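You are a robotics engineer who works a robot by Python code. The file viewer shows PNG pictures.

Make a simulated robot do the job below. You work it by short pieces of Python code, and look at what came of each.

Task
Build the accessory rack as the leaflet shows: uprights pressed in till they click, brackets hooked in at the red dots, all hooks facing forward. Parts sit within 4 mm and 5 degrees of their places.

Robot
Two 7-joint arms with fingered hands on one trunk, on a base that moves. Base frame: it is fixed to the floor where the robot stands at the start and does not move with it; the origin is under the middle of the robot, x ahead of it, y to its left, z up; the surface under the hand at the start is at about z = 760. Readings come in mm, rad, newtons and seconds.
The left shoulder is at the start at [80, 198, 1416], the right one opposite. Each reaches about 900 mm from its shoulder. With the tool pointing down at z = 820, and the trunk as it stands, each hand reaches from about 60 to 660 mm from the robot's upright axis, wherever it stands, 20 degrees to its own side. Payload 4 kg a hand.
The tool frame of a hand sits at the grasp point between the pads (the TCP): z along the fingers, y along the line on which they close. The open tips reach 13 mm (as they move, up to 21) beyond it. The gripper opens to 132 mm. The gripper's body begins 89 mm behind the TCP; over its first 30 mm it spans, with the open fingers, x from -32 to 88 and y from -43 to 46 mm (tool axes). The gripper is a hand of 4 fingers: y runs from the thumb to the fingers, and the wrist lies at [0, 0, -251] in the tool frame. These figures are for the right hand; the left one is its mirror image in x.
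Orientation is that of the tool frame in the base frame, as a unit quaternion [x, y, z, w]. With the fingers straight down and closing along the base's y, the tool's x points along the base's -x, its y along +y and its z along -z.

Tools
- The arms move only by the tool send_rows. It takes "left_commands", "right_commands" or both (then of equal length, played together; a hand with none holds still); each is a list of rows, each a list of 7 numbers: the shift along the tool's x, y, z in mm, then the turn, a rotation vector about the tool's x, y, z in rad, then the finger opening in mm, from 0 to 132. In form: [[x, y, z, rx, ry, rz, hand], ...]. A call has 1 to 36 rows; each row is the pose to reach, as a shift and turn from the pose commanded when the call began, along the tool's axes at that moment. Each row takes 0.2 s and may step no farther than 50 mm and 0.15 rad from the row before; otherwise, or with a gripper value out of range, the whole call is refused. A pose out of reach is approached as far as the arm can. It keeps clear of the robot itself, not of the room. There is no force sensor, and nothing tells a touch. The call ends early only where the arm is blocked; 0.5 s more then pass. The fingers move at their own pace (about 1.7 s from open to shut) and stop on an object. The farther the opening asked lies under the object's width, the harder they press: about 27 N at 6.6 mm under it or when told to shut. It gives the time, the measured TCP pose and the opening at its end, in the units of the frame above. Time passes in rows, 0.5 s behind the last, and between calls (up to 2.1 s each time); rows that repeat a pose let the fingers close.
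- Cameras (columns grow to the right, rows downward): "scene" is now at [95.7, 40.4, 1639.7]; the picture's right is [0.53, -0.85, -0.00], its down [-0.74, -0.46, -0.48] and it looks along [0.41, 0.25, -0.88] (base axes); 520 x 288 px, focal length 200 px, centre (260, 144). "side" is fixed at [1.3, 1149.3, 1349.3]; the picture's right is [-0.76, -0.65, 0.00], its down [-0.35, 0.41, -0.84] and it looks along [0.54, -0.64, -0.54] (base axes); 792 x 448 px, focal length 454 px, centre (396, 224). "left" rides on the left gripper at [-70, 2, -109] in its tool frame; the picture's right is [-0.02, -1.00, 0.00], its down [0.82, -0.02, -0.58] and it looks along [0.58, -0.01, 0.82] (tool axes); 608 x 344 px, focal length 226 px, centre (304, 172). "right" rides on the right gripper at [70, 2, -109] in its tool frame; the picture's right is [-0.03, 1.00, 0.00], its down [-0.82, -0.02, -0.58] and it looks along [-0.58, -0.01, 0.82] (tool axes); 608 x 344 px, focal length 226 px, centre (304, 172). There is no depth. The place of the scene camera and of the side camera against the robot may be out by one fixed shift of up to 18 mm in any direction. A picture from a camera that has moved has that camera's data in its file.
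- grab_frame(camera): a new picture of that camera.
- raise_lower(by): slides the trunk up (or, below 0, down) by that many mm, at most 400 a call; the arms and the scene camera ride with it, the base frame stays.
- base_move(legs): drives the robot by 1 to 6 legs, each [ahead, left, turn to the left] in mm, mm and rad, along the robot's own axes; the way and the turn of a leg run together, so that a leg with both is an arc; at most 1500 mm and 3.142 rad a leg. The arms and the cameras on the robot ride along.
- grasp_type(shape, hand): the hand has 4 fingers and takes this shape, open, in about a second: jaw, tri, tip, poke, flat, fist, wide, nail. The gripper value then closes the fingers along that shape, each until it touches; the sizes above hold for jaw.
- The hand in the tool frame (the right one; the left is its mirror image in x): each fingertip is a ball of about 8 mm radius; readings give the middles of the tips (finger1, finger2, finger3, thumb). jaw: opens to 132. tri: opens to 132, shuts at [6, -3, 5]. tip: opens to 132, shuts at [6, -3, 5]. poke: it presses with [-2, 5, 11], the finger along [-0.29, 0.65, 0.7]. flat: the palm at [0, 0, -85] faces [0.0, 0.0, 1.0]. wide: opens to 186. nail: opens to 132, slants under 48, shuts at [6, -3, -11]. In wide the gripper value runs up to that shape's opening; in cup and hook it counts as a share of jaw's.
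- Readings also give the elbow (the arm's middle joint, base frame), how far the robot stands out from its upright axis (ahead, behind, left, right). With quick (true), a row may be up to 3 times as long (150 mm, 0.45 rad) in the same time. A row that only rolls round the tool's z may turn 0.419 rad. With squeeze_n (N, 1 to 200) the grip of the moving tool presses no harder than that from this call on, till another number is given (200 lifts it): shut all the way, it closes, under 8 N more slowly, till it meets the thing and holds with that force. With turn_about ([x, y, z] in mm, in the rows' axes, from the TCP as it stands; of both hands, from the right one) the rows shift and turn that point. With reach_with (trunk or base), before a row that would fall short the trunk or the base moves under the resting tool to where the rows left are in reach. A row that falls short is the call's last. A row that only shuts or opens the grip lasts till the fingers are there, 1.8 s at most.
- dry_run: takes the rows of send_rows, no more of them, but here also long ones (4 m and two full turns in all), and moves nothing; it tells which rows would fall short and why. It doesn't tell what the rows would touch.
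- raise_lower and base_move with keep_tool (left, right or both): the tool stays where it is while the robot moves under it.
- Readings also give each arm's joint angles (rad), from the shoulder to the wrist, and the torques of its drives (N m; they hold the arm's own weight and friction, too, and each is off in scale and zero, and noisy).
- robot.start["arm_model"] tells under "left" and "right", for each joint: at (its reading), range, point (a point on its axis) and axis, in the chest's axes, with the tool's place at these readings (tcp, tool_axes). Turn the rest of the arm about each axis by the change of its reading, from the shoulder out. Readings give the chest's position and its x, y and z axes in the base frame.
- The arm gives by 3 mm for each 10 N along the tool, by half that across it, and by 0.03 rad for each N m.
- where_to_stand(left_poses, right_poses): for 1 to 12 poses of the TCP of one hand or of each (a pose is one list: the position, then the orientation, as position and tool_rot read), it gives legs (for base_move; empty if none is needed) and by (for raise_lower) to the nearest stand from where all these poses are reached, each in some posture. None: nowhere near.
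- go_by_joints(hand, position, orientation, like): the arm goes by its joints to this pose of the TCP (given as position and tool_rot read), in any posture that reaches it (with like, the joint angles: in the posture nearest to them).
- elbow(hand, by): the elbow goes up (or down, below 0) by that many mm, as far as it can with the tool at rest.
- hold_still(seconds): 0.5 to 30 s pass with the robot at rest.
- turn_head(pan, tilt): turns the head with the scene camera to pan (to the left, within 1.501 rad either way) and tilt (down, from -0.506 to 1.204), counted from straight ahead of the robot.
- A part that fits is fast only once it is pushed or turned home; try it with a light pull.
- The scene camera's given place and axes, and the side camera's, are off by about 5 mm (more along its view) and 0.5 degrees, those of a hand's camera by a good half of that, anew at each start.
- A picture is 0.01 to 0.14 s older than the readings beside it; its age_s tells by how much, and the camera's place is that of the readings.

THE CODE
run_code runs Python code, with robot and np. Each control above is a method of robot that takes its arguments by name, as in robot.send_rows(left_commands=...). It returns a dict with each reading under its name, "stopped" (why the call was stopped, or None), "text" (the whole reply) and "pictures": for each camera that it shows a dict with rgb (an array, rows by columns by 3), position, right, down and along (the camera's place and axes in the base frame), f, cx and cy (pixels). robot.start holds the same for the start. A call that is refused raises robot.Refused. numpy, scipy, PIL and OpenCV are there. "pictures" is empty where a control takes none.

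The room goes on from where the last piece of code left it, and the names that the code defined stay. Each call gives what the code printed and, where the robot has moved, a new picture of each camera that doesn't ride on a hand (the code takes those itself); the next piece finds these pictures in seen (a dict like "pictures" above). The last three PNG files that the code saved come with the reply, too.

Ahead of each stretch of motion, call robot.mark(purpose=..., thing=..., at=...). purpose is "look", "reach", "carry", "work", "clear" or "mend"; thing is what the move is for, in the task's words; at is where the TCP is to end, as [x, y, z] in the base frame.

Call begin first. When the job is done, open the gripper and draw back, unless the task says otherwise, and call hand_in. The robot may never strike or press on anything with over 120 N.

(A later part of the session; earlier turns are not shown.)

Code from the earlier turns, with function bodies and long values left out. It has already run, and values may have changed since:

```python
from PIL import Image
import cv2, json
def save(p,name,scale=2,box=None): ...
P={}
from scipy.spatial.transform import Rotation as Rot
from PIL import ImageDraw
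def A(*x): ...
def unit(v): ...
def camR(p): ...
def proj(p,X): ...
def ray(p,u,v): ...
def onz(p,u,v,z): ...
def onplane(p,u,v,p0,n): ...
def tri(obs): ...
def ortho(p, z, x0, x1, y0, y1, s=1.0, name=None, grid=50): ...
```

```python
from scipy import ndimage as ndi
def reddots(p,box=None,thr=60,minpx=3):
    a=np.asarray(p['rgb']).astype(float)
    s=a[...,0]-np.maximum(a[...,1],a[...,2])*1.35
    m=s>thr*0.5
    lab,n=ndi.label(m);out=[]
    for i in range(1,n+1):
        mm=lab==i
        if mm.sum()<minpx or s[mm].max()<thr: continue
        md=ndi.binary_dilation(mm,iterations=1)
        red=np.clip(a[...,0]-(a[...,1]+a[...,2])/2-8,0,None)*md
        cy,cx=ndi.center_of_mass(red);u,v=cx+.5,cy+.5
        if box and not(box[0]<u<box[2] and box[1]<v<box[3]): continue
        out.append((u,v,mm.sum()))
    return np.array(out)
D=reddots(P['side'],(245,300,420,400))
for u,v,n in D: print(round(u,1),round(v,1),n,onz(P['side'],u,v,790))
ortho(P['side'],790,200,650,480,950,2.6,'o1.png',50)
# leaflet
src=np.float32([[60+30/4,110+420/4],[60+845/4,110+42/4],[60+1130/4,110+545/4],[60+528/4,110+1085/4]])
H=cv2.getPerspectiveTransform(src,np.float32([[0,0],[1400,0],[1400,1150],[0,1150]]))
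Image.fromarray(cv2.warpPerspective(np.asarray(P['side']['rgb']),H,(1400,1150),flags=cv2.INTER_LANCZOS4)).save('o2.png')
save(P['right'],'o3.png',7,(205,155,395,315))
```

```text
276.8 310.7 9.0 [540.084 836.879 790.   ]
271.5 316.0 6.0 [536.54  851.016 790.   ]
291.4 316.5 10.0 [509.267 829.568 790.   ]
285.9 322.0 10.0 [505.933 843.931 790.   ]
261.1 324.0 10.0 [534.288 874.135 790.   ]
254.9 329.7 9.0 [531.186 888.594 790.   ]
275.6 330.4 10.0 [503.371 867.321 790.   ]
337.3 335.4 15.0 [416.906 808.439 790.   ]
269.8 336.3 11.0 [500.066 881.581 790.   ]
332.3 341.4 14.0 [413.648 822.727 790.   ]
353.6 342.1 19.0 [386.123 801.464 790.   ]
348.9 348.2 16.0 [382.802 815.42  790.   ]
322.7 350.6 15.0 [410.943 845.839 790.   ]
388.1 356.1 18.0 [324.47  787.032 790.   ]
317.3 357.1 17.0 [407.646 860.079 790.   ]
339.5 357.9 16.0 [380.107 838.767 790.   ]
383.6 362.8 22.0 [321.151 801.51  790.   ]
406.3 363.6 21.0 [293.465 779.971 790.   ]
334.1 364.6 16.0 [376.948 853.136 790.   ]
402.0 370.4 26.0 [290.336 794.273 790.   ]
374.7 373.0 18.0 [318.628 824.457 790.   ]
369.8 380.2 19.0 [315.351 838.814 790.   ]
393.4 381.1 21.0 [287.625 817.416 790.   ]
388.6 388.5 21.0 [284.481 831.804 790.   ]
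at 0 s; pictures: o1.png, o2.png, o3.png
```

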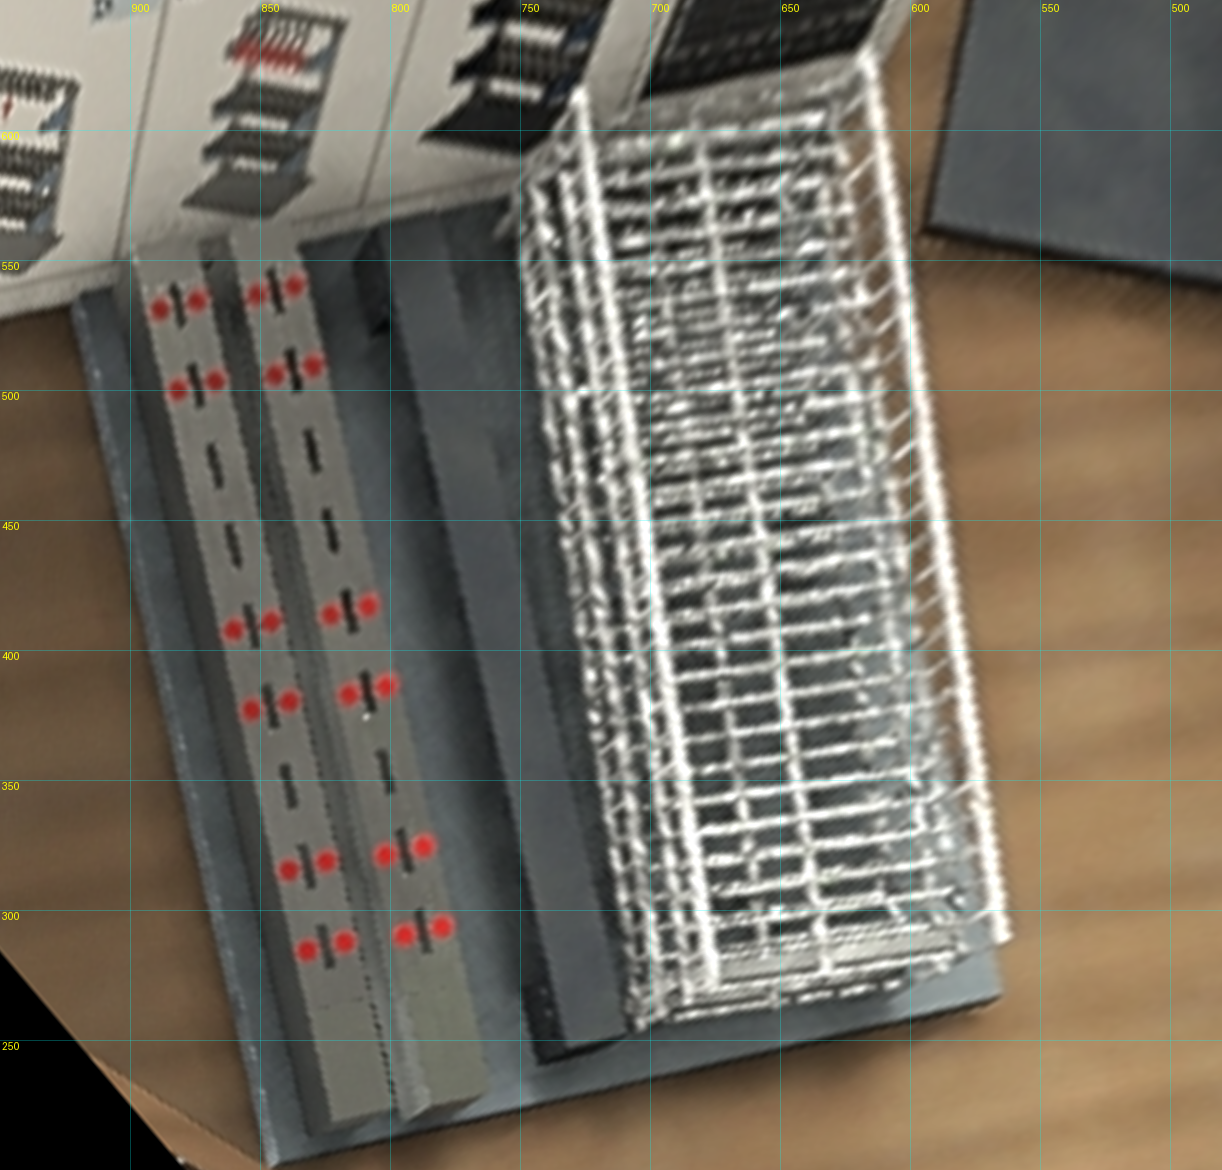

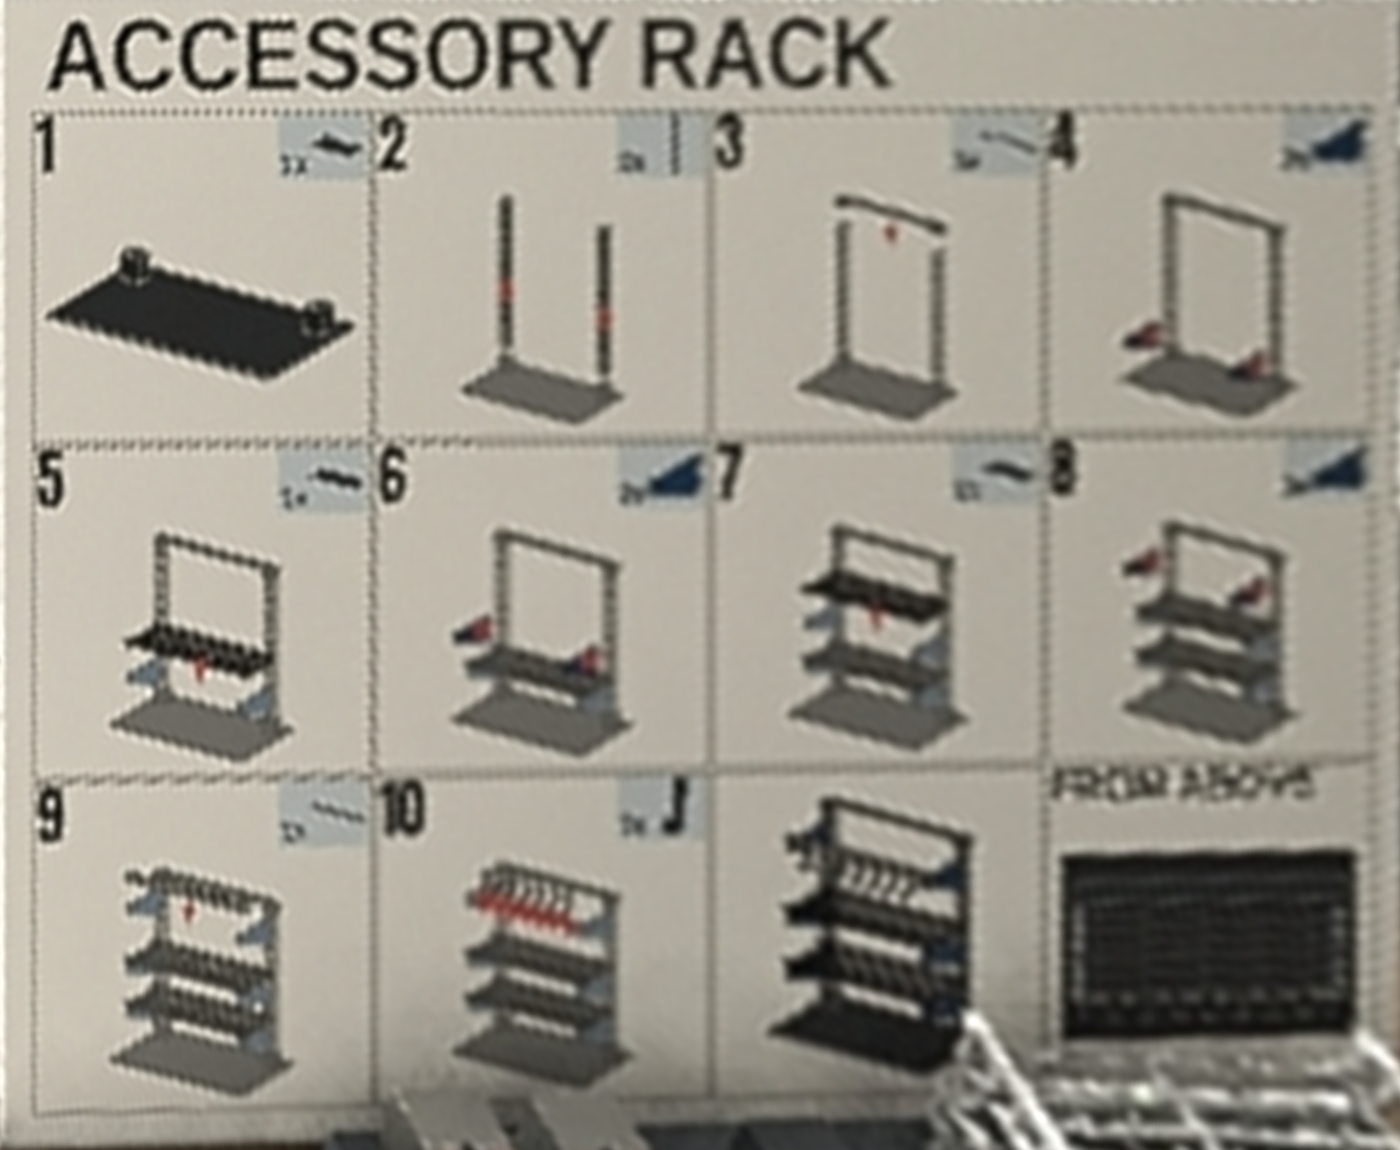

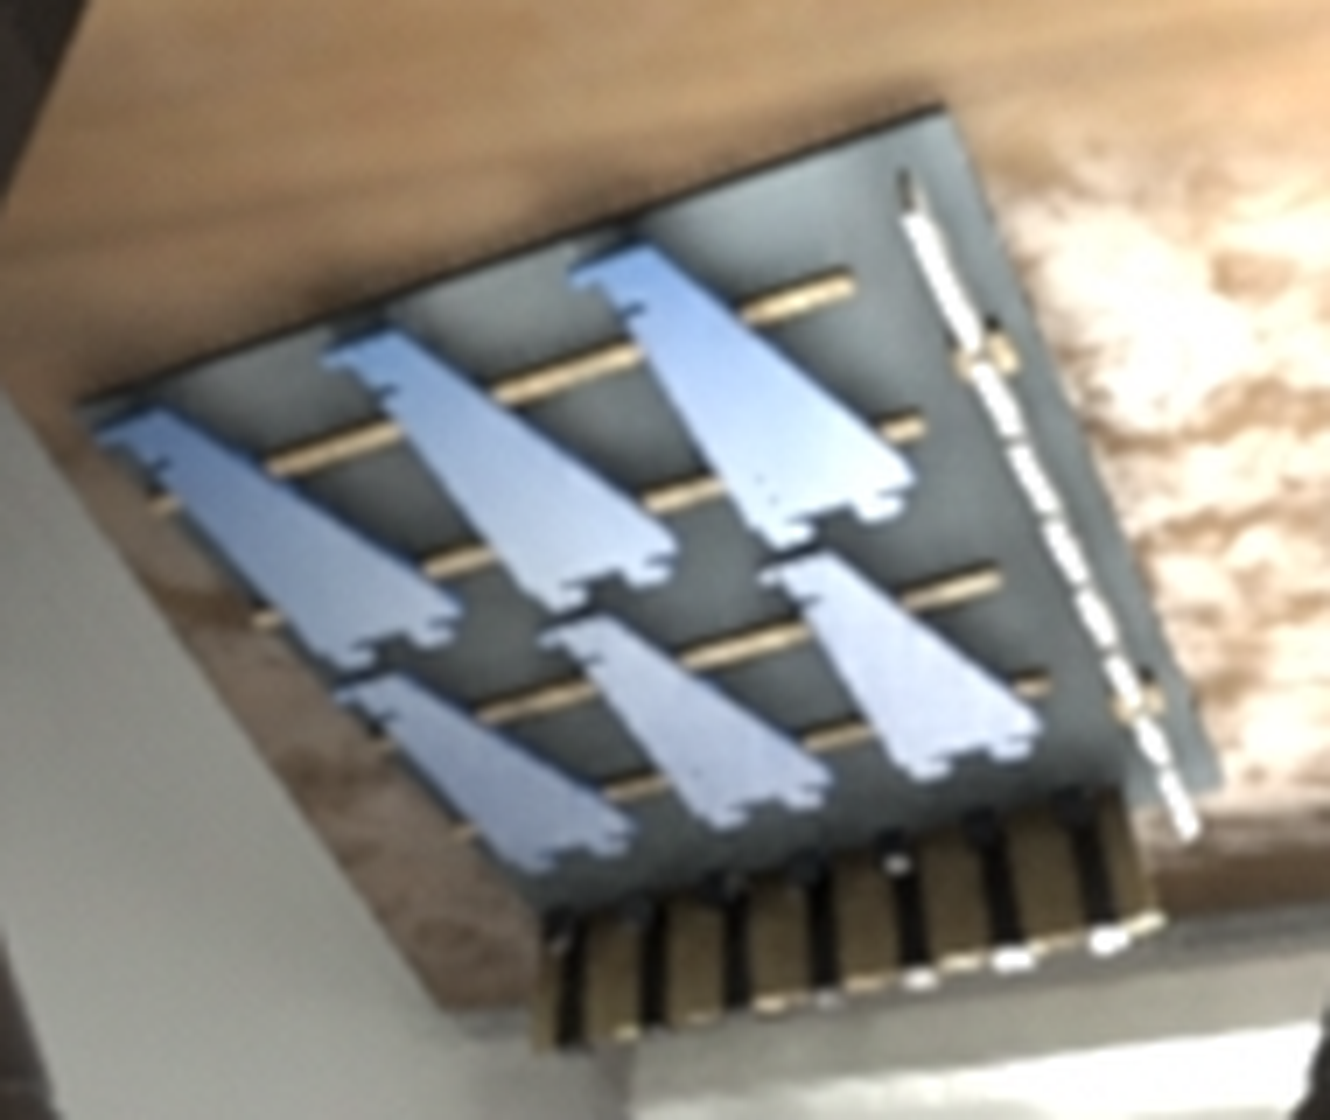

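```python
AM=robot.start['arm_model']
def rotm(ax,a):
    x,y,z=ax;c,s=np.cos(a),np.sin(a);C=1-c
    return np.array([[c+x*x*C,x*y*C-z*s,x*z*C+y*s],[y*x*C+z*s,c+y*y*C,y*z*C-x*s],[z*x*C-y*s,z*y*C+x*s,c+z*z*C]])
MOD={}
for h in ['left','right']:
    m=AM[h];Rt=np.array(m['tool_axes']).T;U,S_,Vt=np.linalg.svd(Rt)
    MOD[h]=dict(q0=A(m['at']),lim=np.array(m['range']),pt=np.array(m['point']),ax=np.array([unit(a) for a in m['axis']]),tcp=A(m['tcp']),R=U@Vt)
def fk(h,q):
    m=MOD[h];R=np.eye(3);t=np.zeros(3);pts=[];axs=[]
    for i in range(7):
        p=R@m['pt'][i]+t;a=R@m['ax'][i];pts.append(p);axs.append(a)
        Ri=rotm(a,q[i]-m['q0'][i]);R=Ri@R;t=Ri@(t-p)+p
    return R@m['tcp']+t,R@m['R'],np.array(pts),np.array(axs)
def ik(h,p,R,q,it=60,center=0.0):
    m=MOD[h];q=np.array(q,float);lo,hi=m['lim'].T+np.array([[.03],[-.03]])
    for k in range(it):
        pp,RR,pts,axs=fk(h,q)
        e=np.r_[(p-pp)/250,Rot.from_matrix(R@RR.T).as_rotvec()]
        if np.linalg.norm(e)<2e-4: break
        J=np.r_[np.cross(axs,pp-pts).T/250,axs.T]
        w=np.ones(7)
        for _ in range(3):
            Jw=J*w;dq=w*(Jw.T@np.linalg.solve(Jw@Jw.T+1e-4*np.eye(6),e))
            bad=((q<=lo+1e-6)&(dq<0))|((q>=hi-1e-6)&(dq>0))
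            if not bad.any(): break
            w[bad]=0
        n=np.abs(dq).max()
        if n>.3: dq*=.3/n
        q=np.clip(q+dq,lo,hi)
    return q,np.linalg.norm(e[:3])*250,np.linalg.norm(e[3:])
def Rz(a): return rotm(A(0,0,1),a)
def Ry(a): return rotm(A(0,1,0),a)
def Rx(a): return rotm(A(1,0,0),a)
def toolR(z,y):
    z=unit(z);y=unit(np.array(y,float)-z*(z@np.array(y,float)));return np.c_[np.cross(y,z),y,z]
def tochest(stand,p,R):
    x,y,hd,zc=stand;C=Rz(hd);return C.T@(np.array(p)-A(x,y,zc)),C.T@R
def margin(h,q):
    l=MOD[h]['lim'];return np.minimum(q-l[:,0],l[:,1]-q)
def simpath(h,stand,poses,q):
    out=[]
    for i,(p,R) in enumerate(poses):
        st=stand[i] if isinstance(stand,list) else stand
        pc,Rc=tochest(st,p,R);q,ep,er=ik(h,pc,Rc,q);out.append((q,ep,er))
    return out
def lerp(a,b,n):
    (p0,R0),(p1,R1)=a,b;rv=Rot.from_matrix(R1@R0.T).as_rotvec()
    return [(p0+(p1-p0)*t,Rot.from_rotvec(rv*t).as_matrix()@R0) for t in np.arange(1,n+1)/n]
S=robot.start
def pose(h,s=None):
    s=s or S;return A(s[h+'_position']),Rot.from_quat(s[h+'_tool_rot']).as_matrix()
for h in MOD:
    p,R,pts,axs=fk(h,S[h+'_joint angles']);print(h,p+A(S['chest position']),pose(h)[0])
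UP=A(0,0,1)
uT=unit([0.975,0.222,0]); vT=np.cross(UP,uT)
uR=unit([0.983,-0.183,0]); vR=np.cross(UP,uR)
def show(o,h,every=1):
    for i,(q,ep,er) in enumerate(o):
        if i%every==0 or i==len(o)-1: print(i,q.round(2),round(ep,1),round(er,3),'m',margin(h,q).min().round(2))
g0=(A(345,835,780),toolR(-UP,vT))
for stand in [(60,230,0,1216),(100,200,0,1216),(100,200,0.2,1216)]:
    print(stand)
    st0=(0,0,0,1416)
    n=20
    stands=[tuple(A(st0)+(A(stand)-A(st0))*t) for t in np.arange(1,n+1)/n]
    o=simpath('left',stands,lerp(pose('left'),g0,n),S['left_joint angles']);show(o[-1:],'left')
    g1=(A(345,835,900),g0[1]);g2=(A(738,502,950),toolR(uR,vR));g3=(A(738,502,870),g2[1])
    o2=simpath('left',stand,lerp(g0,g1,4)+lerp(g1,g2,24)+lerp(g2,g3,3),o[-1][0]);show(o2,'left',3)
```

```text
left [369.019 272.44  964.795] [369.1 272.2 963.3]
right [ 313.966  -48.7   1026.522] [ 313.3  -49.3 1025.1]
(60, 230, 0, 1216)
0 [ 1.1   0.03  0.83  1.03  0.94 -2.44  1.63] 0.0 0.0 m 0.42
0 [ 1.1   0.02  0.94  1.    1.03 -2.55  1.72] 0.0 0.0 m 0.31
3 [ 1.1  -0.01  1.33  0.73  1.27 -2.83  1.96] 0.0 0.0 m 0.03
6 [ 1.06 -0.17  1.37  0.92  1.34 -2.71  1.94] 0.0 0.0 m 0.16
9 [ 1.   -0.29  1.32  1.14  1.36 -2.52  1.88] 0.0 0.0 m 0.34
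12 [ 0.93 -0.36  1.21  1.35  1.32 -2.28  1.78] 0.0 0.0 m 0.45
15 [ 0.84 -0.4   1.08  1.51  1.25 -1.99  1.65] 0.0 0.0 m 0.58
18 [ 0.73 -0.41  0.94  1.6   1.17 -1.66  1.49] 0.0 0.0 m 0.72
21 [ 0.6  -0.38  0.81  1.63  1.11 -1.32  1.3 ] 0.0 0.0 m 0.77
24 [ 0.46 -0.3   0.67  1.58  1.12 -0.97  1.06] 0.0 0.0 m 0.85
27 [ 0.33 -0.14  0.49  1.49  1.31 -0.67  0.68] 0.0 0.0 m 0.94
30 [ 0.33 -0.03  0.25  1.4   1.64 -0.6   0.25] 0.0 0.0 m 0.7
(100, 200, 0, 1216)
0 [ 1.21  0.09  0.78  1.02  0.93 -2.43  1.52] 0.0 0.0 m 0.43
0 [ 1.21  0.08  0.88  0.99  1.02 -2.54  1.6 ] 0.0 0.0 m 0.32
3 [ 1.21  0.06  1.26  0.73  1.27 -2.83  1.85] 0.0 0.0 m 0.03
6 [ 1.17 -0.13  1.36  0.88  1.38 -2.73  1.85] 0.0 0.0 m 0.13
9 [ 1.13 -0.27  1.34  1.08  1.43 -2.57  1.81] 0.0 0.0 m 0.29
12 [ 1.07 -0.37  1.25  1.3   1.42 -2.35  1.72] 0.0 0.0 m 0.4
15 [ 0.99 -0.43  1.13  1.47  1.37 -2.08  1.59] 0.0 0.0 m 0.53
18 [ 0.89 -0.46  1.    1.59  1.31 -1.76  1.43] 0.0 0.0 m 0.66
21 [ 0.75 -0.45  0.86  1.63  1.27 -1.43  1.23] 0.0 0.0 m 0.7
24 [ 0.6  -0.39  0.73  1.61  1.28 -1.09  0.99] 0.0 0.0 m 0.76
27 [ 0.45 -0.26  0.56  1.53  1.43 -0.79  0.64] 0.0 0.0 m 0.9
30 [ 0.45 -0.16  0.35  1.42  1.7  -0.74  0.27] 0.0 0.0 m 0.81
(100, 200, 0.2, 1216)
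0 [ 0.92  0.11  0.78  0.99  0.91 -2.41  1.59] 0.0 0.0 m 0.46
0 [ 0.92  0.1   0.88  0.96  1.   -2.52  1.68] 0.0 0.0 m 0.34
3 [ 0.92  0.09  1.24  0.72  1.25 -2.81  1.92] 0.0 0.0 m 0.05
6 [ 0.88 -0.08  1.31  0.88  1.33 -2.69  1.91] 0.0 0.0 m 0.17
9 [ 0.83 -0.21  1.28  1.1   1.36 -2.52  1.86] 0.0 0.0 m 0.34
12 [ 0.76 -0.29  1.18  1.3   1.34 -2.29  1.76] 0.0 0.0 m 0.47
15 [ 0.68 -0.34  1.06  1.46  1.28 -2.    1.63] 0.0 0.0 m 0.59
18 [ 0.57 -0.36  0.93  1.56  1.21 -1.68  1.47] 0.0 0.0 m 0.72
21 [ 0.44 -0.34  0.8   1.59  1.16 -1.34  1.28] 0.0 0.0 m 0.81
24 [ 0.31 -0.27  0.67  1.55  1.18 -1.01  1.03] 0.0 0.0 m 0.88
27 [ 0.18 -0.12  0.49  1.46  1.36 -0.71  0.65] 0.0 0.0 m 0.94
30 [ 0.18 -0.02  0.26  1.36  1.68 -0.65  0.24] 0.0 0.0 m 0.72
at 0 s; pictures: none, as the robot has not moved
```

```python
ortho(P['left'],0,-900,700,-800,1500,0.5,'o1.png',200)
ortho(P['side'],0,-900,700,-800,1500,0.5,'o2.png',200)
ortho(P['side'],260,-500,500,-500,700,0.9,'o3.png',100)
```

```text
at 0 s; pictures: o1.png, o2.png, o3.png
```

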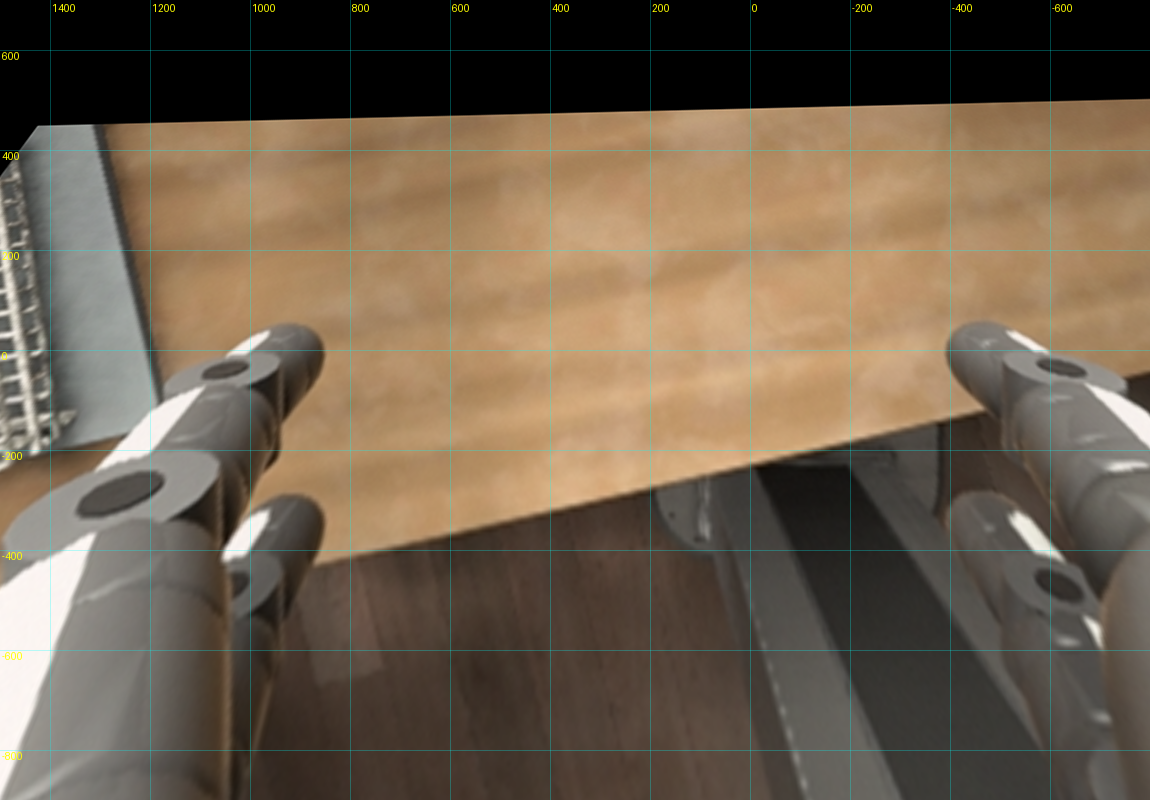

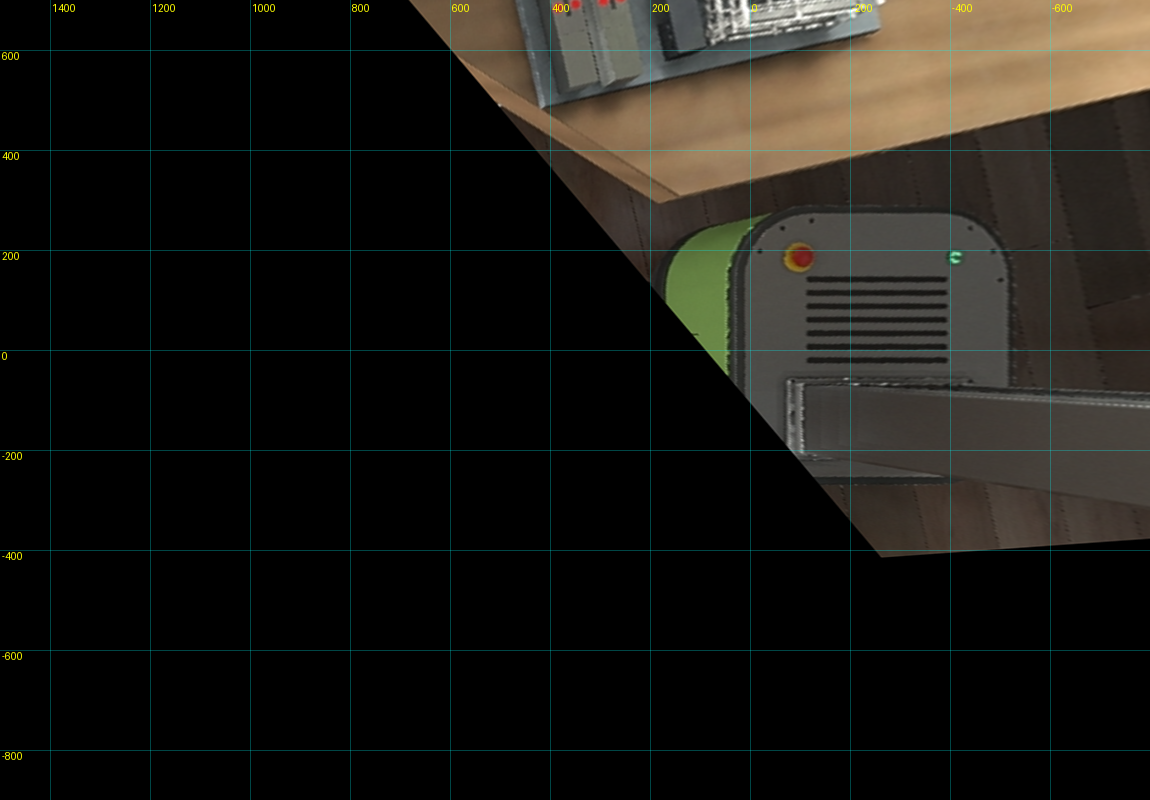

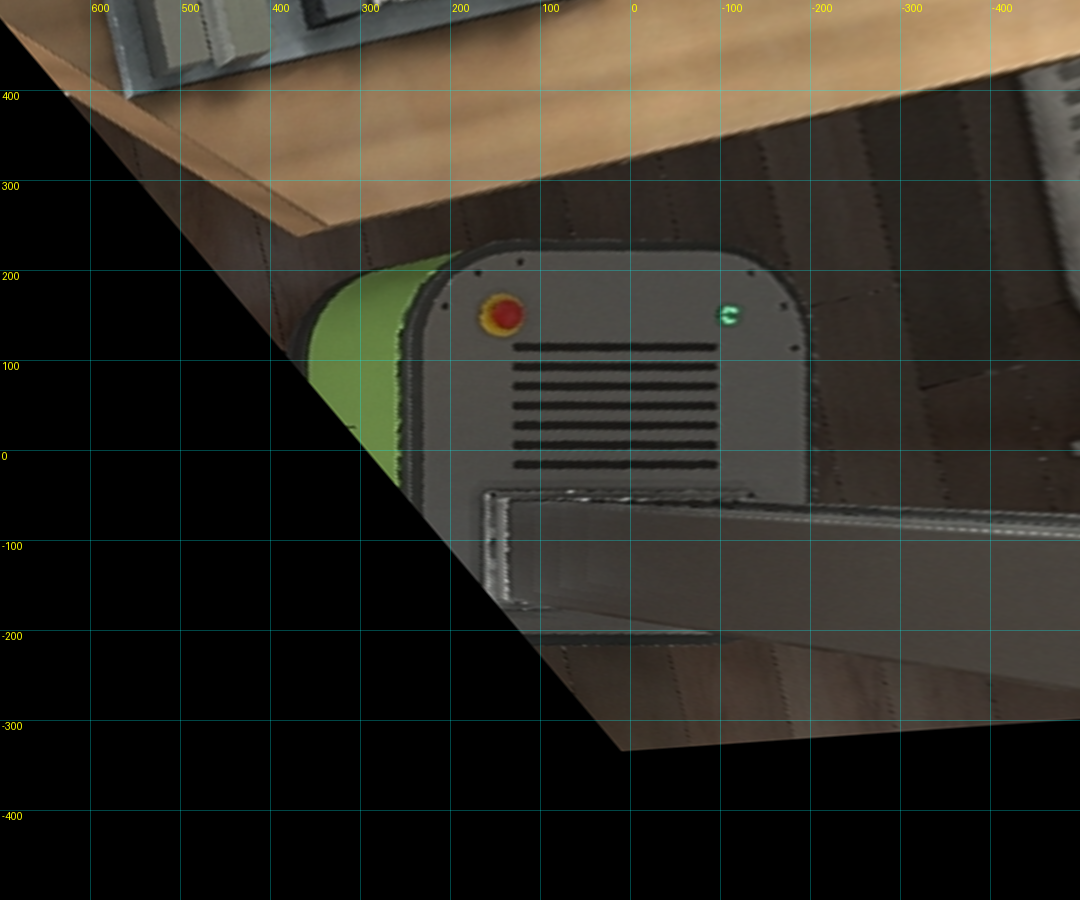

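```python
def test_upright(stand,verbose=False):
    q=A(S['left_joint angles'])
    p0,R0=pose('left');C=Rz(stand[2]);p0=C@(p0-A(0,0,1416))+A(stand[0],stand[1],stand[3]);R0=C@R0
    g0=(A(345,835,780),toolR(-UP,vT));ga=(A(345,835,900),g0[1])
    o=simpath('left',stand,lerp((p0,R0),ga,15)+lerp(ga,g0,4),q)
    res=[o[-1]]
    for tgt in [A(738,502,885),A(678,207,885)]:
        g2=(tgt+A(0,0,60),toolR(uR,vR));g3=(tgt,g2[1])
        o2=simpath('left',stand,lerp(g0,ga,4)+lerp(ga,g2,24)+lerp(g2,g3,3),o[-1][0])
        res.append(o2[-1]);
        print('   path min margin',min(margin('left',x[0]).min() for x in o2).round(2),'maxerr',max(x[1] for x in o2).round(1),'min|q6|',min(abs(x[0][5]) for x in o2).round(2))
    show(res,'left')
for st in [(130,220,0,1416),(130,220,0,1340),(110,200,0,1340),(150,200,0,1366)]:
    print(st);test_upright(st)
q=[Rot.from_matrix(toolR(-UP,vT)).as_quat(),Rot.from_matrix(toolR(uR,vR)).as_quat(),Rot.from_matrix(toolR(-UP,uR)).as_quat()]
r=robot.where_to_stand(left_poses=[[345,835,780,*q[0]],[738,502,885,*q[1]],[678,207,885,*q[1]],[720,352,1130,*q[2]]])
print(r['text'])
```

```text
(130, 220, 0, 1416)
   path min margin 0.36 maxerr 0.0 min|q6| 0.8
   path min margin 0.03 maxerr 151.6 min|q6| 0.23
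0 [ 1.26  0.2   0.29  0.9   0.5  -1.67  1.04] 0.0 0.0 m 0.61
1 [ 0.43  0.17 -0.09  0.89  2.5  -0.97 -0.61] 0.0 0.0 m 0.36
2 [-0.6  -0.13 -0.09  1.83 -1.18 -0.46  2.97] 151.6 0.079 m 0.03
(130, 220, 0, 1340)
   path min margin 0.37 maxerr 0.0 min|q6| 0.72
   path min margin 0.03 maxerr 90.4 min|q6| 0.43
0 [ 1.26  0.08  0.46  1.08  0.66 -2.    1.2 ] 0.0 0.0 m 0.61
1 [ 0.43 -0.06  0.06  1.28  2.15 -0.78 -0.26] 0.0 0.0 m 0.52
2 [-0.61  0.03 -0.42  2.03 -1.17 -0.49  2.97] 90.4 0.054 m 0.03
(110, 200, 0, 1340)
   path min margin 0.43 maxerr 0.0 min|q6| 0.76
   path min margin 0.03 maxerr 82.1 min|q6| 0.33
0 [ 1.23  0.2   0.42  0.99  0.63 -1.95  1.2 ] 0.0 0.0 m 0.64
1 [ 0.46  0.03  0.05  1.19  2.15 -0.82 -0.25] 0.0 0.0 m 0.51
2 [-0.52 -0.02 -0.3   1.93 -1.22 -0.38  2.97] 82.1 0.05 m 0.03
(150, 200, 0, 1366)
   path min margin 0.5 maxerr 0.0 min|q6| 0.84
   path min margin 0.03 maxerr 113.0 min|q6| 0.27
0 [ 1.31  0.18  0.37  0.99  0.59 -1.87  1.08] 0.0 0.0 m 0.56
1 [ 0.52 -0.05  0.07  1.17  2.22 -0.92 -0.31] 0.0 0.0 m 0.52
2 [-0.59 -0.08 -0.32  2.02 -1.18 -0.46  2.97] 113.0 0.062 m 0.03
legs: [[150.0, 300.0, 0.0]]
by: -100.0
at 0 s; pictures: scene, side
```

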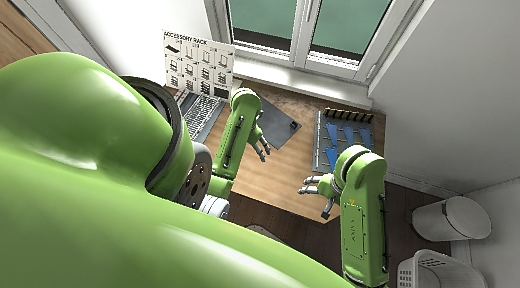

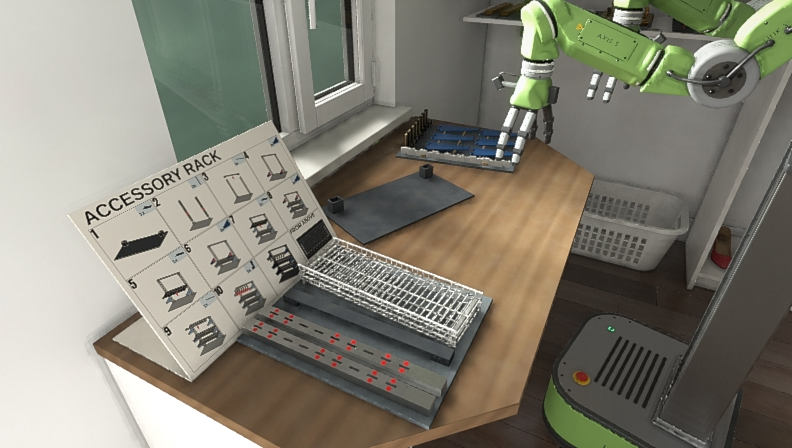

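```python
LOG=[];PICS={}
def upd(r):
    global S
    if 'left_position' in r: S=r
    if r.get('stopped'): print('STOPPED:',r['stopped'])
    return r
def chest(s=None):
    s=s or S;M=np.array(s['chest axes']).T;U,_,Vt=np.linalg.svd(M);return A(s['chest position']),U@Vt
def stand_now():
    c,M=chest();return (c[0],c[1],np.arctan2(M[1,0],M[0,0]),c[2])
CMD={h:(pose(h)[0],toolR(-UP,A(0,1,0))) for h in ['left','right']};GRIP={'left':132.,'right':132.}
def ride(fn,**kw):
    a=stand_now();r=upd(fn(**kw));b=stand_now()
    for h in CMD:
        if kw.get('keep_tool') in (h,'both'): continue
        pc,Rc=tochest(a,*CMD[h]);C=Rz(b[2]);CMD[h]=(C@pc+A(b[0],b[1],b[3]),C@Rc)
    return r
def rep(hs=('left','right')):
    for h in hs:
        p,R=pose(h);pc,Rc=CMD[h]
        print(h,'at',p.round(1),'off',(p-pc).round(1),'rot off',Rot.from_matrix(R@Rc.T).as_rotvec().round(4),'w',S[h+'_gripper_width'],'q',A(S[h+'_joint angles']).round(2))
    print('t',S['time_s'],'stand',A(stand_now()).round(3))
def pic(c,name=None):
    p=dict(robot.grab_frame(camera=c)['pictures'][c]);p['state']={k:v for k,v in S.items() if k not in('pictures','arm_model')}
    if c in('left','right'): p['tool']=pose(c)
    p['cam']=c
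    if name: PICS[name]=p
    return p
for c in P:
    P[c]['cam']=c
    if c in('left','right'): P[c]['tool']=pose(c)
    PICS['start_'+c]=P[c]
robot.mark(purpose='reach',thing='upright',at=[345,835,790])
r=ride(robot.base_move,legs=[[192,105,0.25]]);print(r['text']);rep()
r=ride(robot.raise_lower,by=-90);rep()
```

```text
time_s: 3.0
left_position: [472.2, 481.4, 962.1]
left_tool_rot: [-0.123, 0.992, 0.001, -0.002]
left_gripper_width: 131.8
left_shape: jaw
left_fingertips: [[-18.2, 74.2, 4.8], [18.0, 73.8, 4.2], [17.8, -74.2, 4.7], [-17.6, -73.9, 5.0]]
left_joint angles: [0.253, -0.675, 1.117, 1.48, 0.97, -2.484, 2.288]
left_joint torques: [0.39, 4.29, 11.38, 6.99, 0.15, 0.03, -0.13]
left_elbow: [209.3, 335.4, 1145.9]
right_position: [496.9, 155.7, 1025.5]
right_tool_rot: [-0.122, 0.992, -0.001, -0.002]
right_gripper_width: 132.0
right_shape: jaw
right_fingertips: [[18.1, 74.0, 4.8], [-18.3, 73.7, 4.9], [-18.2, -73.9, 4.7], [18.1, -74.4, 5.0]]
right_joint angles: [-0.565, -0.916, 1.456, 1.456, 2.033, 2.653, 1.028]
right_joint torques: [0.04, 2.76, 10.82, 5.92, 0.02, 0.11, -0.02]
right_elbow: [295.2, -55.5, 1183.4]
trunk travel left (down, up): [-822.0, 18.0]
robot x, y, heading: [179.3, 124.9, 0.244]
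stands out: [466.0, 275.0, 357.0, 347.0]
chest position: [182.6, 127.3, 1412.6]
chest axes: [[0.9697, 0.2442, -0.0025], [-0.2442, 0.9697, -0.0014], [0.0021, 0.002, 1.0]]
head pan, tilt: [0.555, 1.068]
left at [472.2 481.4 962.1] off [-0.5  0.9  1.9] rot off [0.002 0.004 0.   ] w 131.8 q [ 0.25 -0.68  1.12  1.48  0.97 -2.48  2.29]
right at [ 496.9  155.7 1025.5] off [-0.2  0.5  3.5] rot off [-0.003  0.004 -0.002] w 132.0 q [-0.56 -0.92  1.46  1.46  2.03  2.65  1.03]
t 3.0 stand [ 182.6    127.3      0.247 1412.6  ]
left at [471.  480.5 874.2] off [0.5 1.3 1.8] rot off [-0.002  0.002  0.   ] w 131.8 q [ 0.25 -0.66  1.09  1.5   0.98 -2.49  2.3 ]
right at [495.4 155.  936. ] off [0.6 1.2 1.8] rot off [-0.     0.002 -0.002] w 132.0 q [-0.56 -0.91  1.44  1.46  2.03  2.65  1.03]
t 4.6 stand [ 180.3    126.       0.247 1324.8  ]
at 5 s; pictures: scene, side
```

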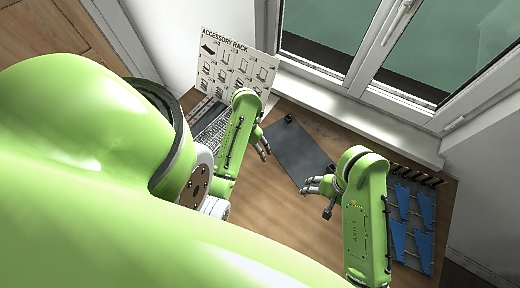

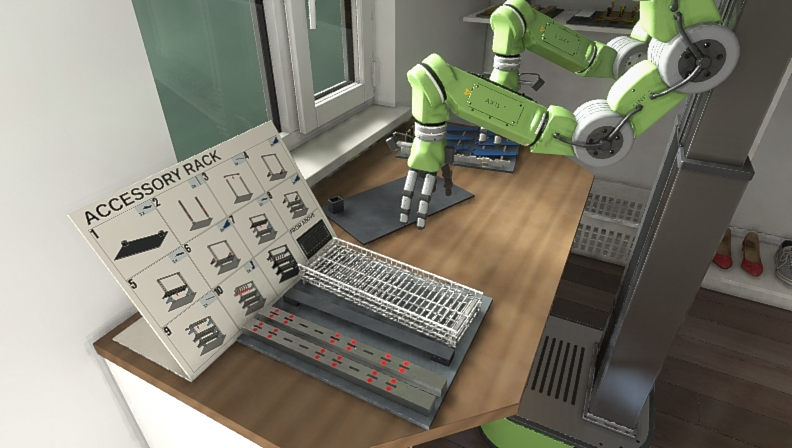

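```python
a=pic('left','a_left');b=pic('right','a_right');pic('scene','a_scene');pic('side','a_side')
save(a,'l.png',2);save(b,'r.png',2)
save(PICS['a_side'],'s.png',4,(370,0,670,240))
for nm in ['start_left','start_right','a_left','a_right']:
    p=PICS[nm];t,R=p['tool'];print(nm,R.T@(p['position']-t),(camR(p)@R).round(4).tolist())
```

```text
start_left [ -70.3    2.8 -109.7] [[-0.024, -0.9997, -0.0003], [0.8156, -0.0194, -0.5782], [0.5781, -0.0141, 0.8159]]
start_right [  69.025    2.362 -110.062] [[-0.0223, 0.9998, 0.0], [-0.8151, -0.0182, -0.579], [-0.5789, -0.013, 0.8153]]
a_left [ -68.467    0.345 -109.354] [[-0.025, -0.9997, 0.0031], [0.8175, -0.0222, -0.5755], [0.5754, -0.0119, 0.8178]]
a_right [  70.478   -0.257 -108.56 ] [[-0.0243, 0.9997, 0.0008], [-0.8159, -0.0194, -0.5779], [-0.5777, -0.0146, 0.8161]]
at 5 s; pictures: l.png, r.png, s.png
```

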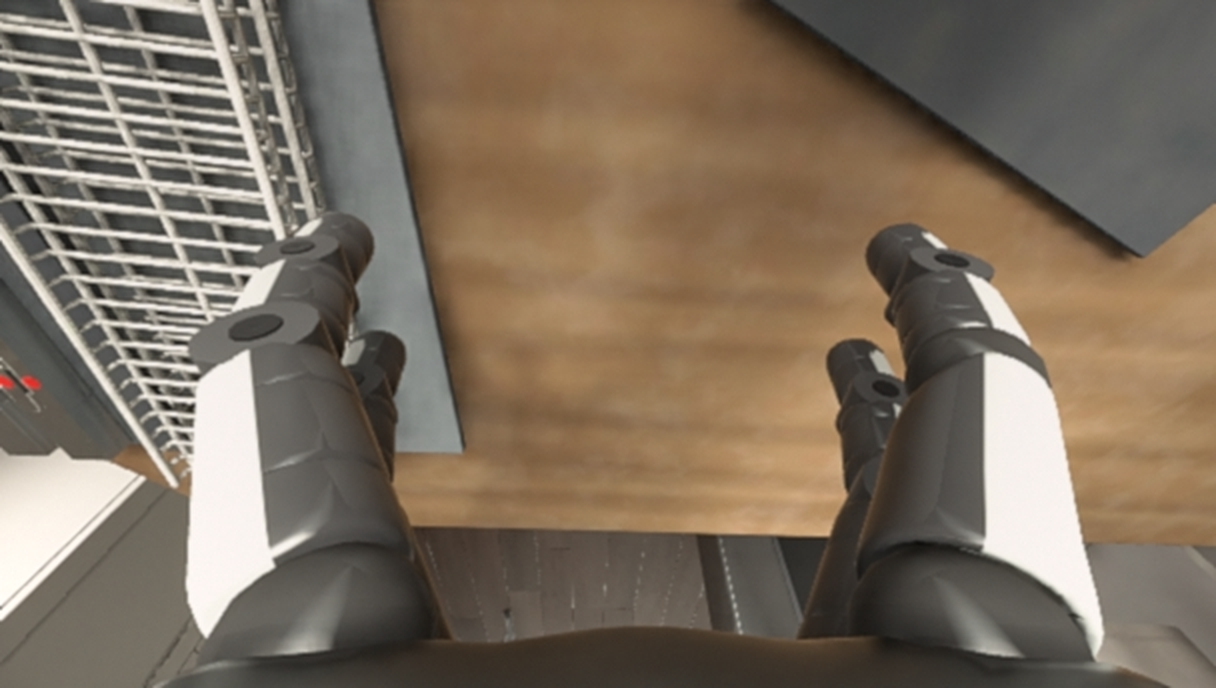

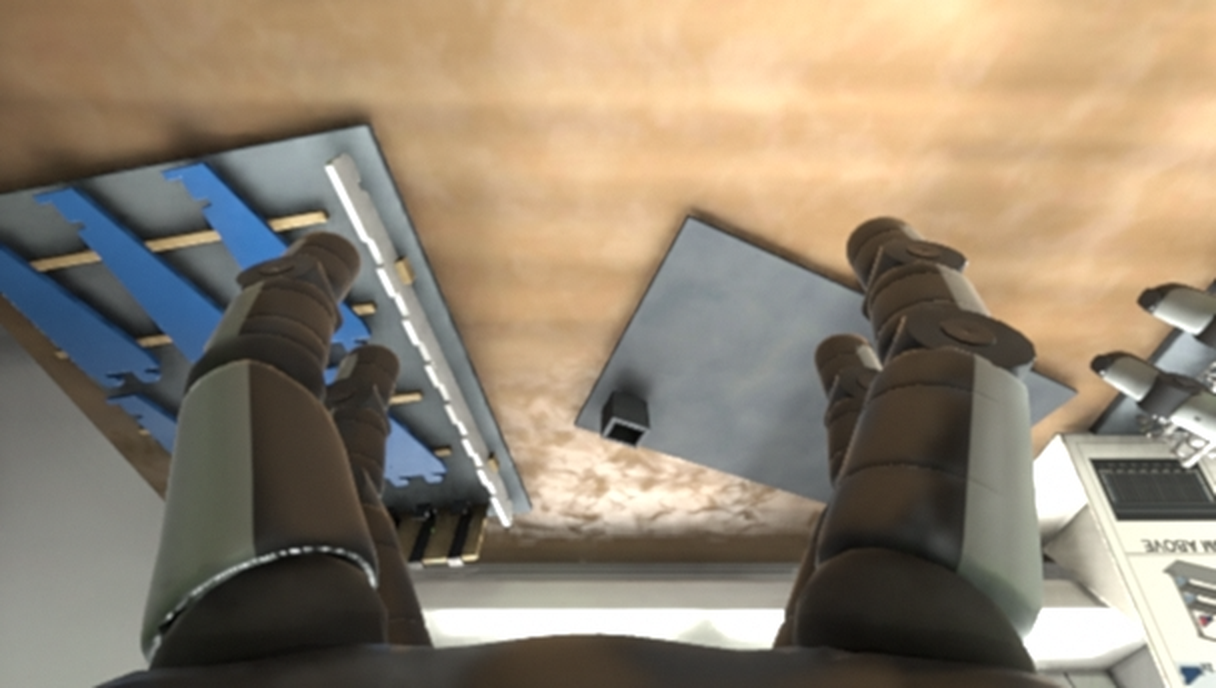

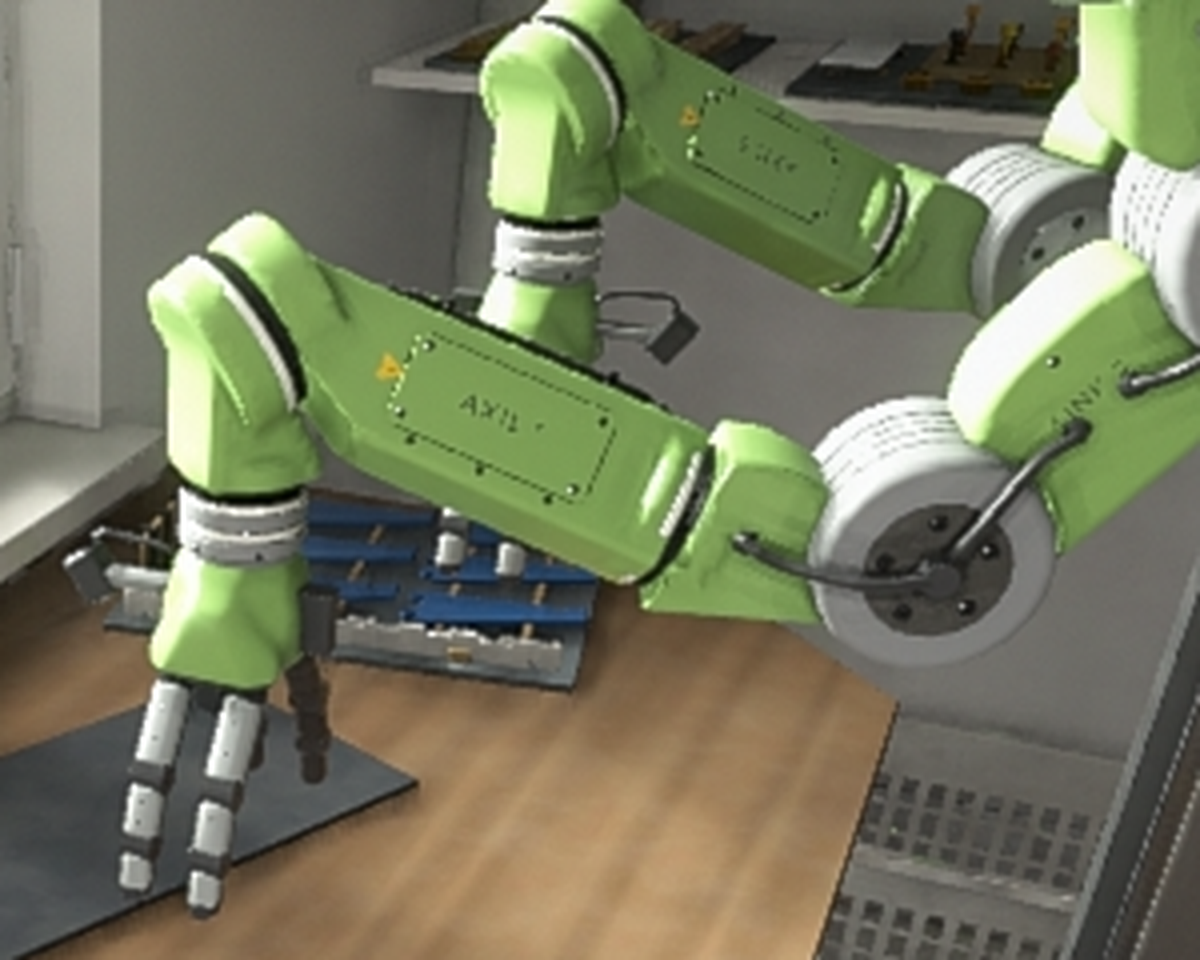

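```python
def mkpath(h,wps,v=42,w=0.13,smooth=2.0,start=None,g0=None):
    """wps: list of dict(p,R,g,v,w,n). returns list of (p,R,g), one per row"""
    p0,R0=start or CMD[h];g=GRIP[h] if g0 is None else g0
    K=20;Ps=[p0];Qs=[Rot.from_matrix(R0).as_quat()];Gs=[g]
    for wp in wps:
        p1=A(wp['p']) if wp.get('p') is not None else p0;R1=wp['R'] if wp.get('R') is not None else R0;g1=wp.get('g',g)
        rv=Rot.from_matrix(R1@R0.T).as_rotvec()
        n=max(np.linalg.norm(p1-p0)/wp.get('v',v),np.linalg.norm(rv)/wp.get('w',w),abs(g1-g)/15,wp.get('n',0),0.05)
        m=int(np.ceil(n*K))
        for t in np.arange(1,m+1)/m:
            Ps.append(p0+(p1-p0)*t);q=Rot.from_matrix(Rot.from_rotvec(rv*t).as_matrix()@R0).as_quat()
            Qs.append(q if q@Qs[-1]>0 else -q);Gs.append(g+(g1-g)*t)
        p0,R0,g=p1,R1,g1
    X=np.c_[Ps,Qs,Gs];k=int(smooth*K)
    if k>1:
        Xp=np.r_[np.repeat(X[:1],k-1,0),X,np.repeat(X[-1:],k-1,0)]
        X=np.stack([np.convolve(Xp[:,j],np.ones(k)/k,'valid') for j in range(8)],1)
    n=int(np.ceil((len(X)-1)/K));idx=np.round(np.arange(1,n+1)/n*(len(X)-1)).astype(int)
    return [(X[i,:3].copy(),Rot.from_quat(X[i,3:7]).as_matrix(),float(X[i,7])) for i in idx]
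def torows(start,path):
    p0,R0=start
    return [[*map(float,R0.T@(p-p0)),*map(float,Rot.from_matrix(R0.T@R).as_rotvec()),float(np.clip(g,0,186))] for p,R,g in path]
def pad(paths):
    n=max(len(x) for x in paths.values())
    return {h:x+[x[-1]]*(n-len(x)) for h,x in paths.items()},n
def dry(**paths):
    paths,n=pad(paths)
    if n>36:
        idx=np.round(np.linspace(0,n-1,36)).astype(int);paths={h:[x[i] for i in idx] for h,x in paths.items()}
    r=robot.dry_run(**{h+'_commands':torows(CMD[h],x) for h,x in paths.items()});print('dry',n,'rows:',r['text'][:900]);return r
def play(kw=None,**paths):
    kw=kw or {};paths,n=pad(paths)
    nch=int(np.ceil(n/36));cuts=np.round(np.linspace(0,n,nch+1)).astype(int)
    for i,j in zip(cuts[:-1],cuts[1:]):
        r=robot.send_rows(**{h+'_commands':torows(CMD[h],x[i:j]) for h,x in paths.items()},**kw);upd(r)
        LOG.append({k:v for k,v in r.items() if k!='pictures'})
        for h,x in paths.items(): CMD[h]=x[j-1][:2];GRIP[h]=x[j-1][2]
        if r.get('stopped'):
            print(r['text']);return r
    return r
def simq(h,path,q=None,stand=None,every=3,quiet=False):
    o=simpath(h,stand or stand_now(),[(p,R) for p,R,g in path],S[h+'_joint angles'] if q is None else q)
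    if not quiet: show(o,h,every)
    return o
def hd(a): return A(np.cos(a),np.sin(a),0)
def down(xhead): # tool z down, tool x along heading
    return toolR(-UP,np.cross(-UP,hd(xhead)))
aT=0.225
RU=down(aT+np.pi)
pl=mkpath('left',[dict(p=[455,540,900],g=110),dict(p=[345,838,900],R=RU,g=50)])
pr=mkpath('right',[dict(p=[640,30,880],R=down(-np.pi/2-0.18))])
simq('left',pl);simq('right',pr)
dry(left=pl,right=pr);
```

```text
0 [ 0.28 -0.65  1.09  1.49  0.98 -2.5   2.27] 0.0 0.0 m 0.36
3 [ 0.58 -0.51  1.12  1.37  1.09 -2.63  2.08] 0.0 0.0 m 0.23
6 [ 0.84 -0.19  0.95  1.22  1.07 -2.61  1.8 ] 0.0 0.0 m 0.25
9 [ 1.02  0.23  0.65  1.03  0.96 -2.47  1.5 ] 0.0 0.0 m 0.4
11 [ 1.06  0.38  0.54  0.95  0.9  -2.38  1.39] 0.0 0.0 m 0.48
0 [-0.55 -0.91  1.43  1.46  2.05  2.63  0.99] 0.0 0.0 m 0.23
3 [-0.34 -0.9   1.46  1.36  2.17  2.48  0.56] 0.0 0.0 m 0.2
6 [-0.15 -0.84  1.49  1.19  2.27  2.34  0.09] 0.0 0.0 m 0.17
9 [ 0.01 -0.71  1.49  1.    2.34  2.24 -0.35] 0.0 0.0 m 0.17
10 [ 0.02 -0.69  1.49  0.99  2.35  2.23 -0.39] 0.0 0.0 m 0.17
dry 12 rows: every row is in reach
left fingertips at the last pose, as now bent (base frame): [[346.0, 914.0, 897.0], [311.0, 906.0, 897.0], [344.0, 762.0, 897.0], [379.0, 770.0, 897.0]]
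right fingertips at the last pose, as now bent (base frame): [[564.0, 26.0, 876.0], [571.0, 61.0, 876.0], [716.0, 35.0, 876.0], [710.0, -1.0, 876.0]]
at 5 s; pictures: scene, side
```

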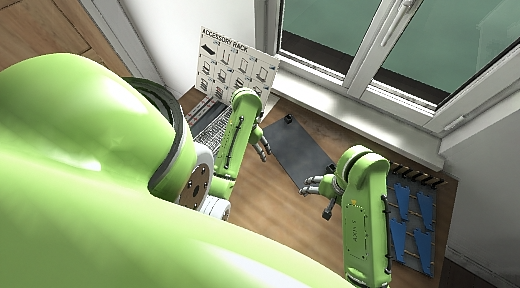

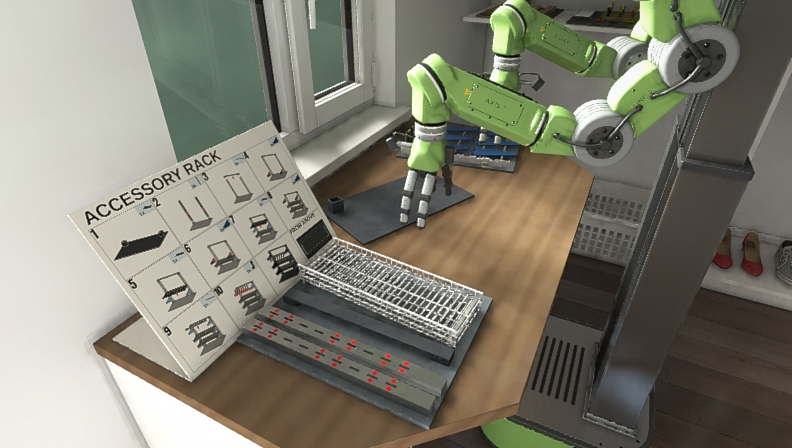

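```python
robot.mark(purpose='reach',thing='upright',at=[345,838,790])
pl=mkpath('left',[dict(p=[455,545,897]),dict(p=[425,655,900],R=down(np.pi+0.235))])
pr=mkpath('right',[dict(p=[640,30,880],R=down(-np.pi/2-0.18))])
play(left=pl,right=pr[:len(pl)]);rep()
save(pic('left','b_left'),'l1.png',2);pic('right','b_right');pic('side','b_side');pic('scene','b_scene')
pl2=mkpath('left',[dict(p=[352,840,890],R=RU,g=100)])
play(left=pl2,right=pr[len(pl):]);rep()
save(pic('left','c_left'),'l2.png',2);save(pic('right','c_right'),'r.png',2);pic('side','c_side');pic('scene','c_scene');
```

```text
left at [424.9 655.9 899.7] off [-0.1  0.9 -0.3] rot off [ 0.002 -0.002  0.002] w 131.8 q [ 0.73 -0.32  1.1   1.2   1.05 -2.58  1.88]
right at [592.4  72.2 899.4] off [1.2 0.6 1.2] rot off [ 0.004  0.005 -0.   ] w 132.0 q [-0.14 -0.82  1.48  1.22  2.24  2.39  0.05]
t 7.2 stand [ 180.5    125.9      0.247 1320.4  ]
left at [353.  840.5 891.7] off [1.  0.5 1.7] rot off [-0.002  0.002  0.004] w 100.4 q [ 1.05  0.35  0.66  0.82  0.84 -2.3   1.34]
right at [641.5  33.1 881.4] off [1.5 3.1 1.4] rot off [-0.002 -0.001 -0.004] w 132.0 q [ 0.02 -0.68  1.47  1.02  2.32  2.27 -0.41]
t 9.1 stand [ 180.5    126.5      0.247 1321.3  ]
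at 9 s; pictures: scene, side, l1.png, l2.png, r.png
```

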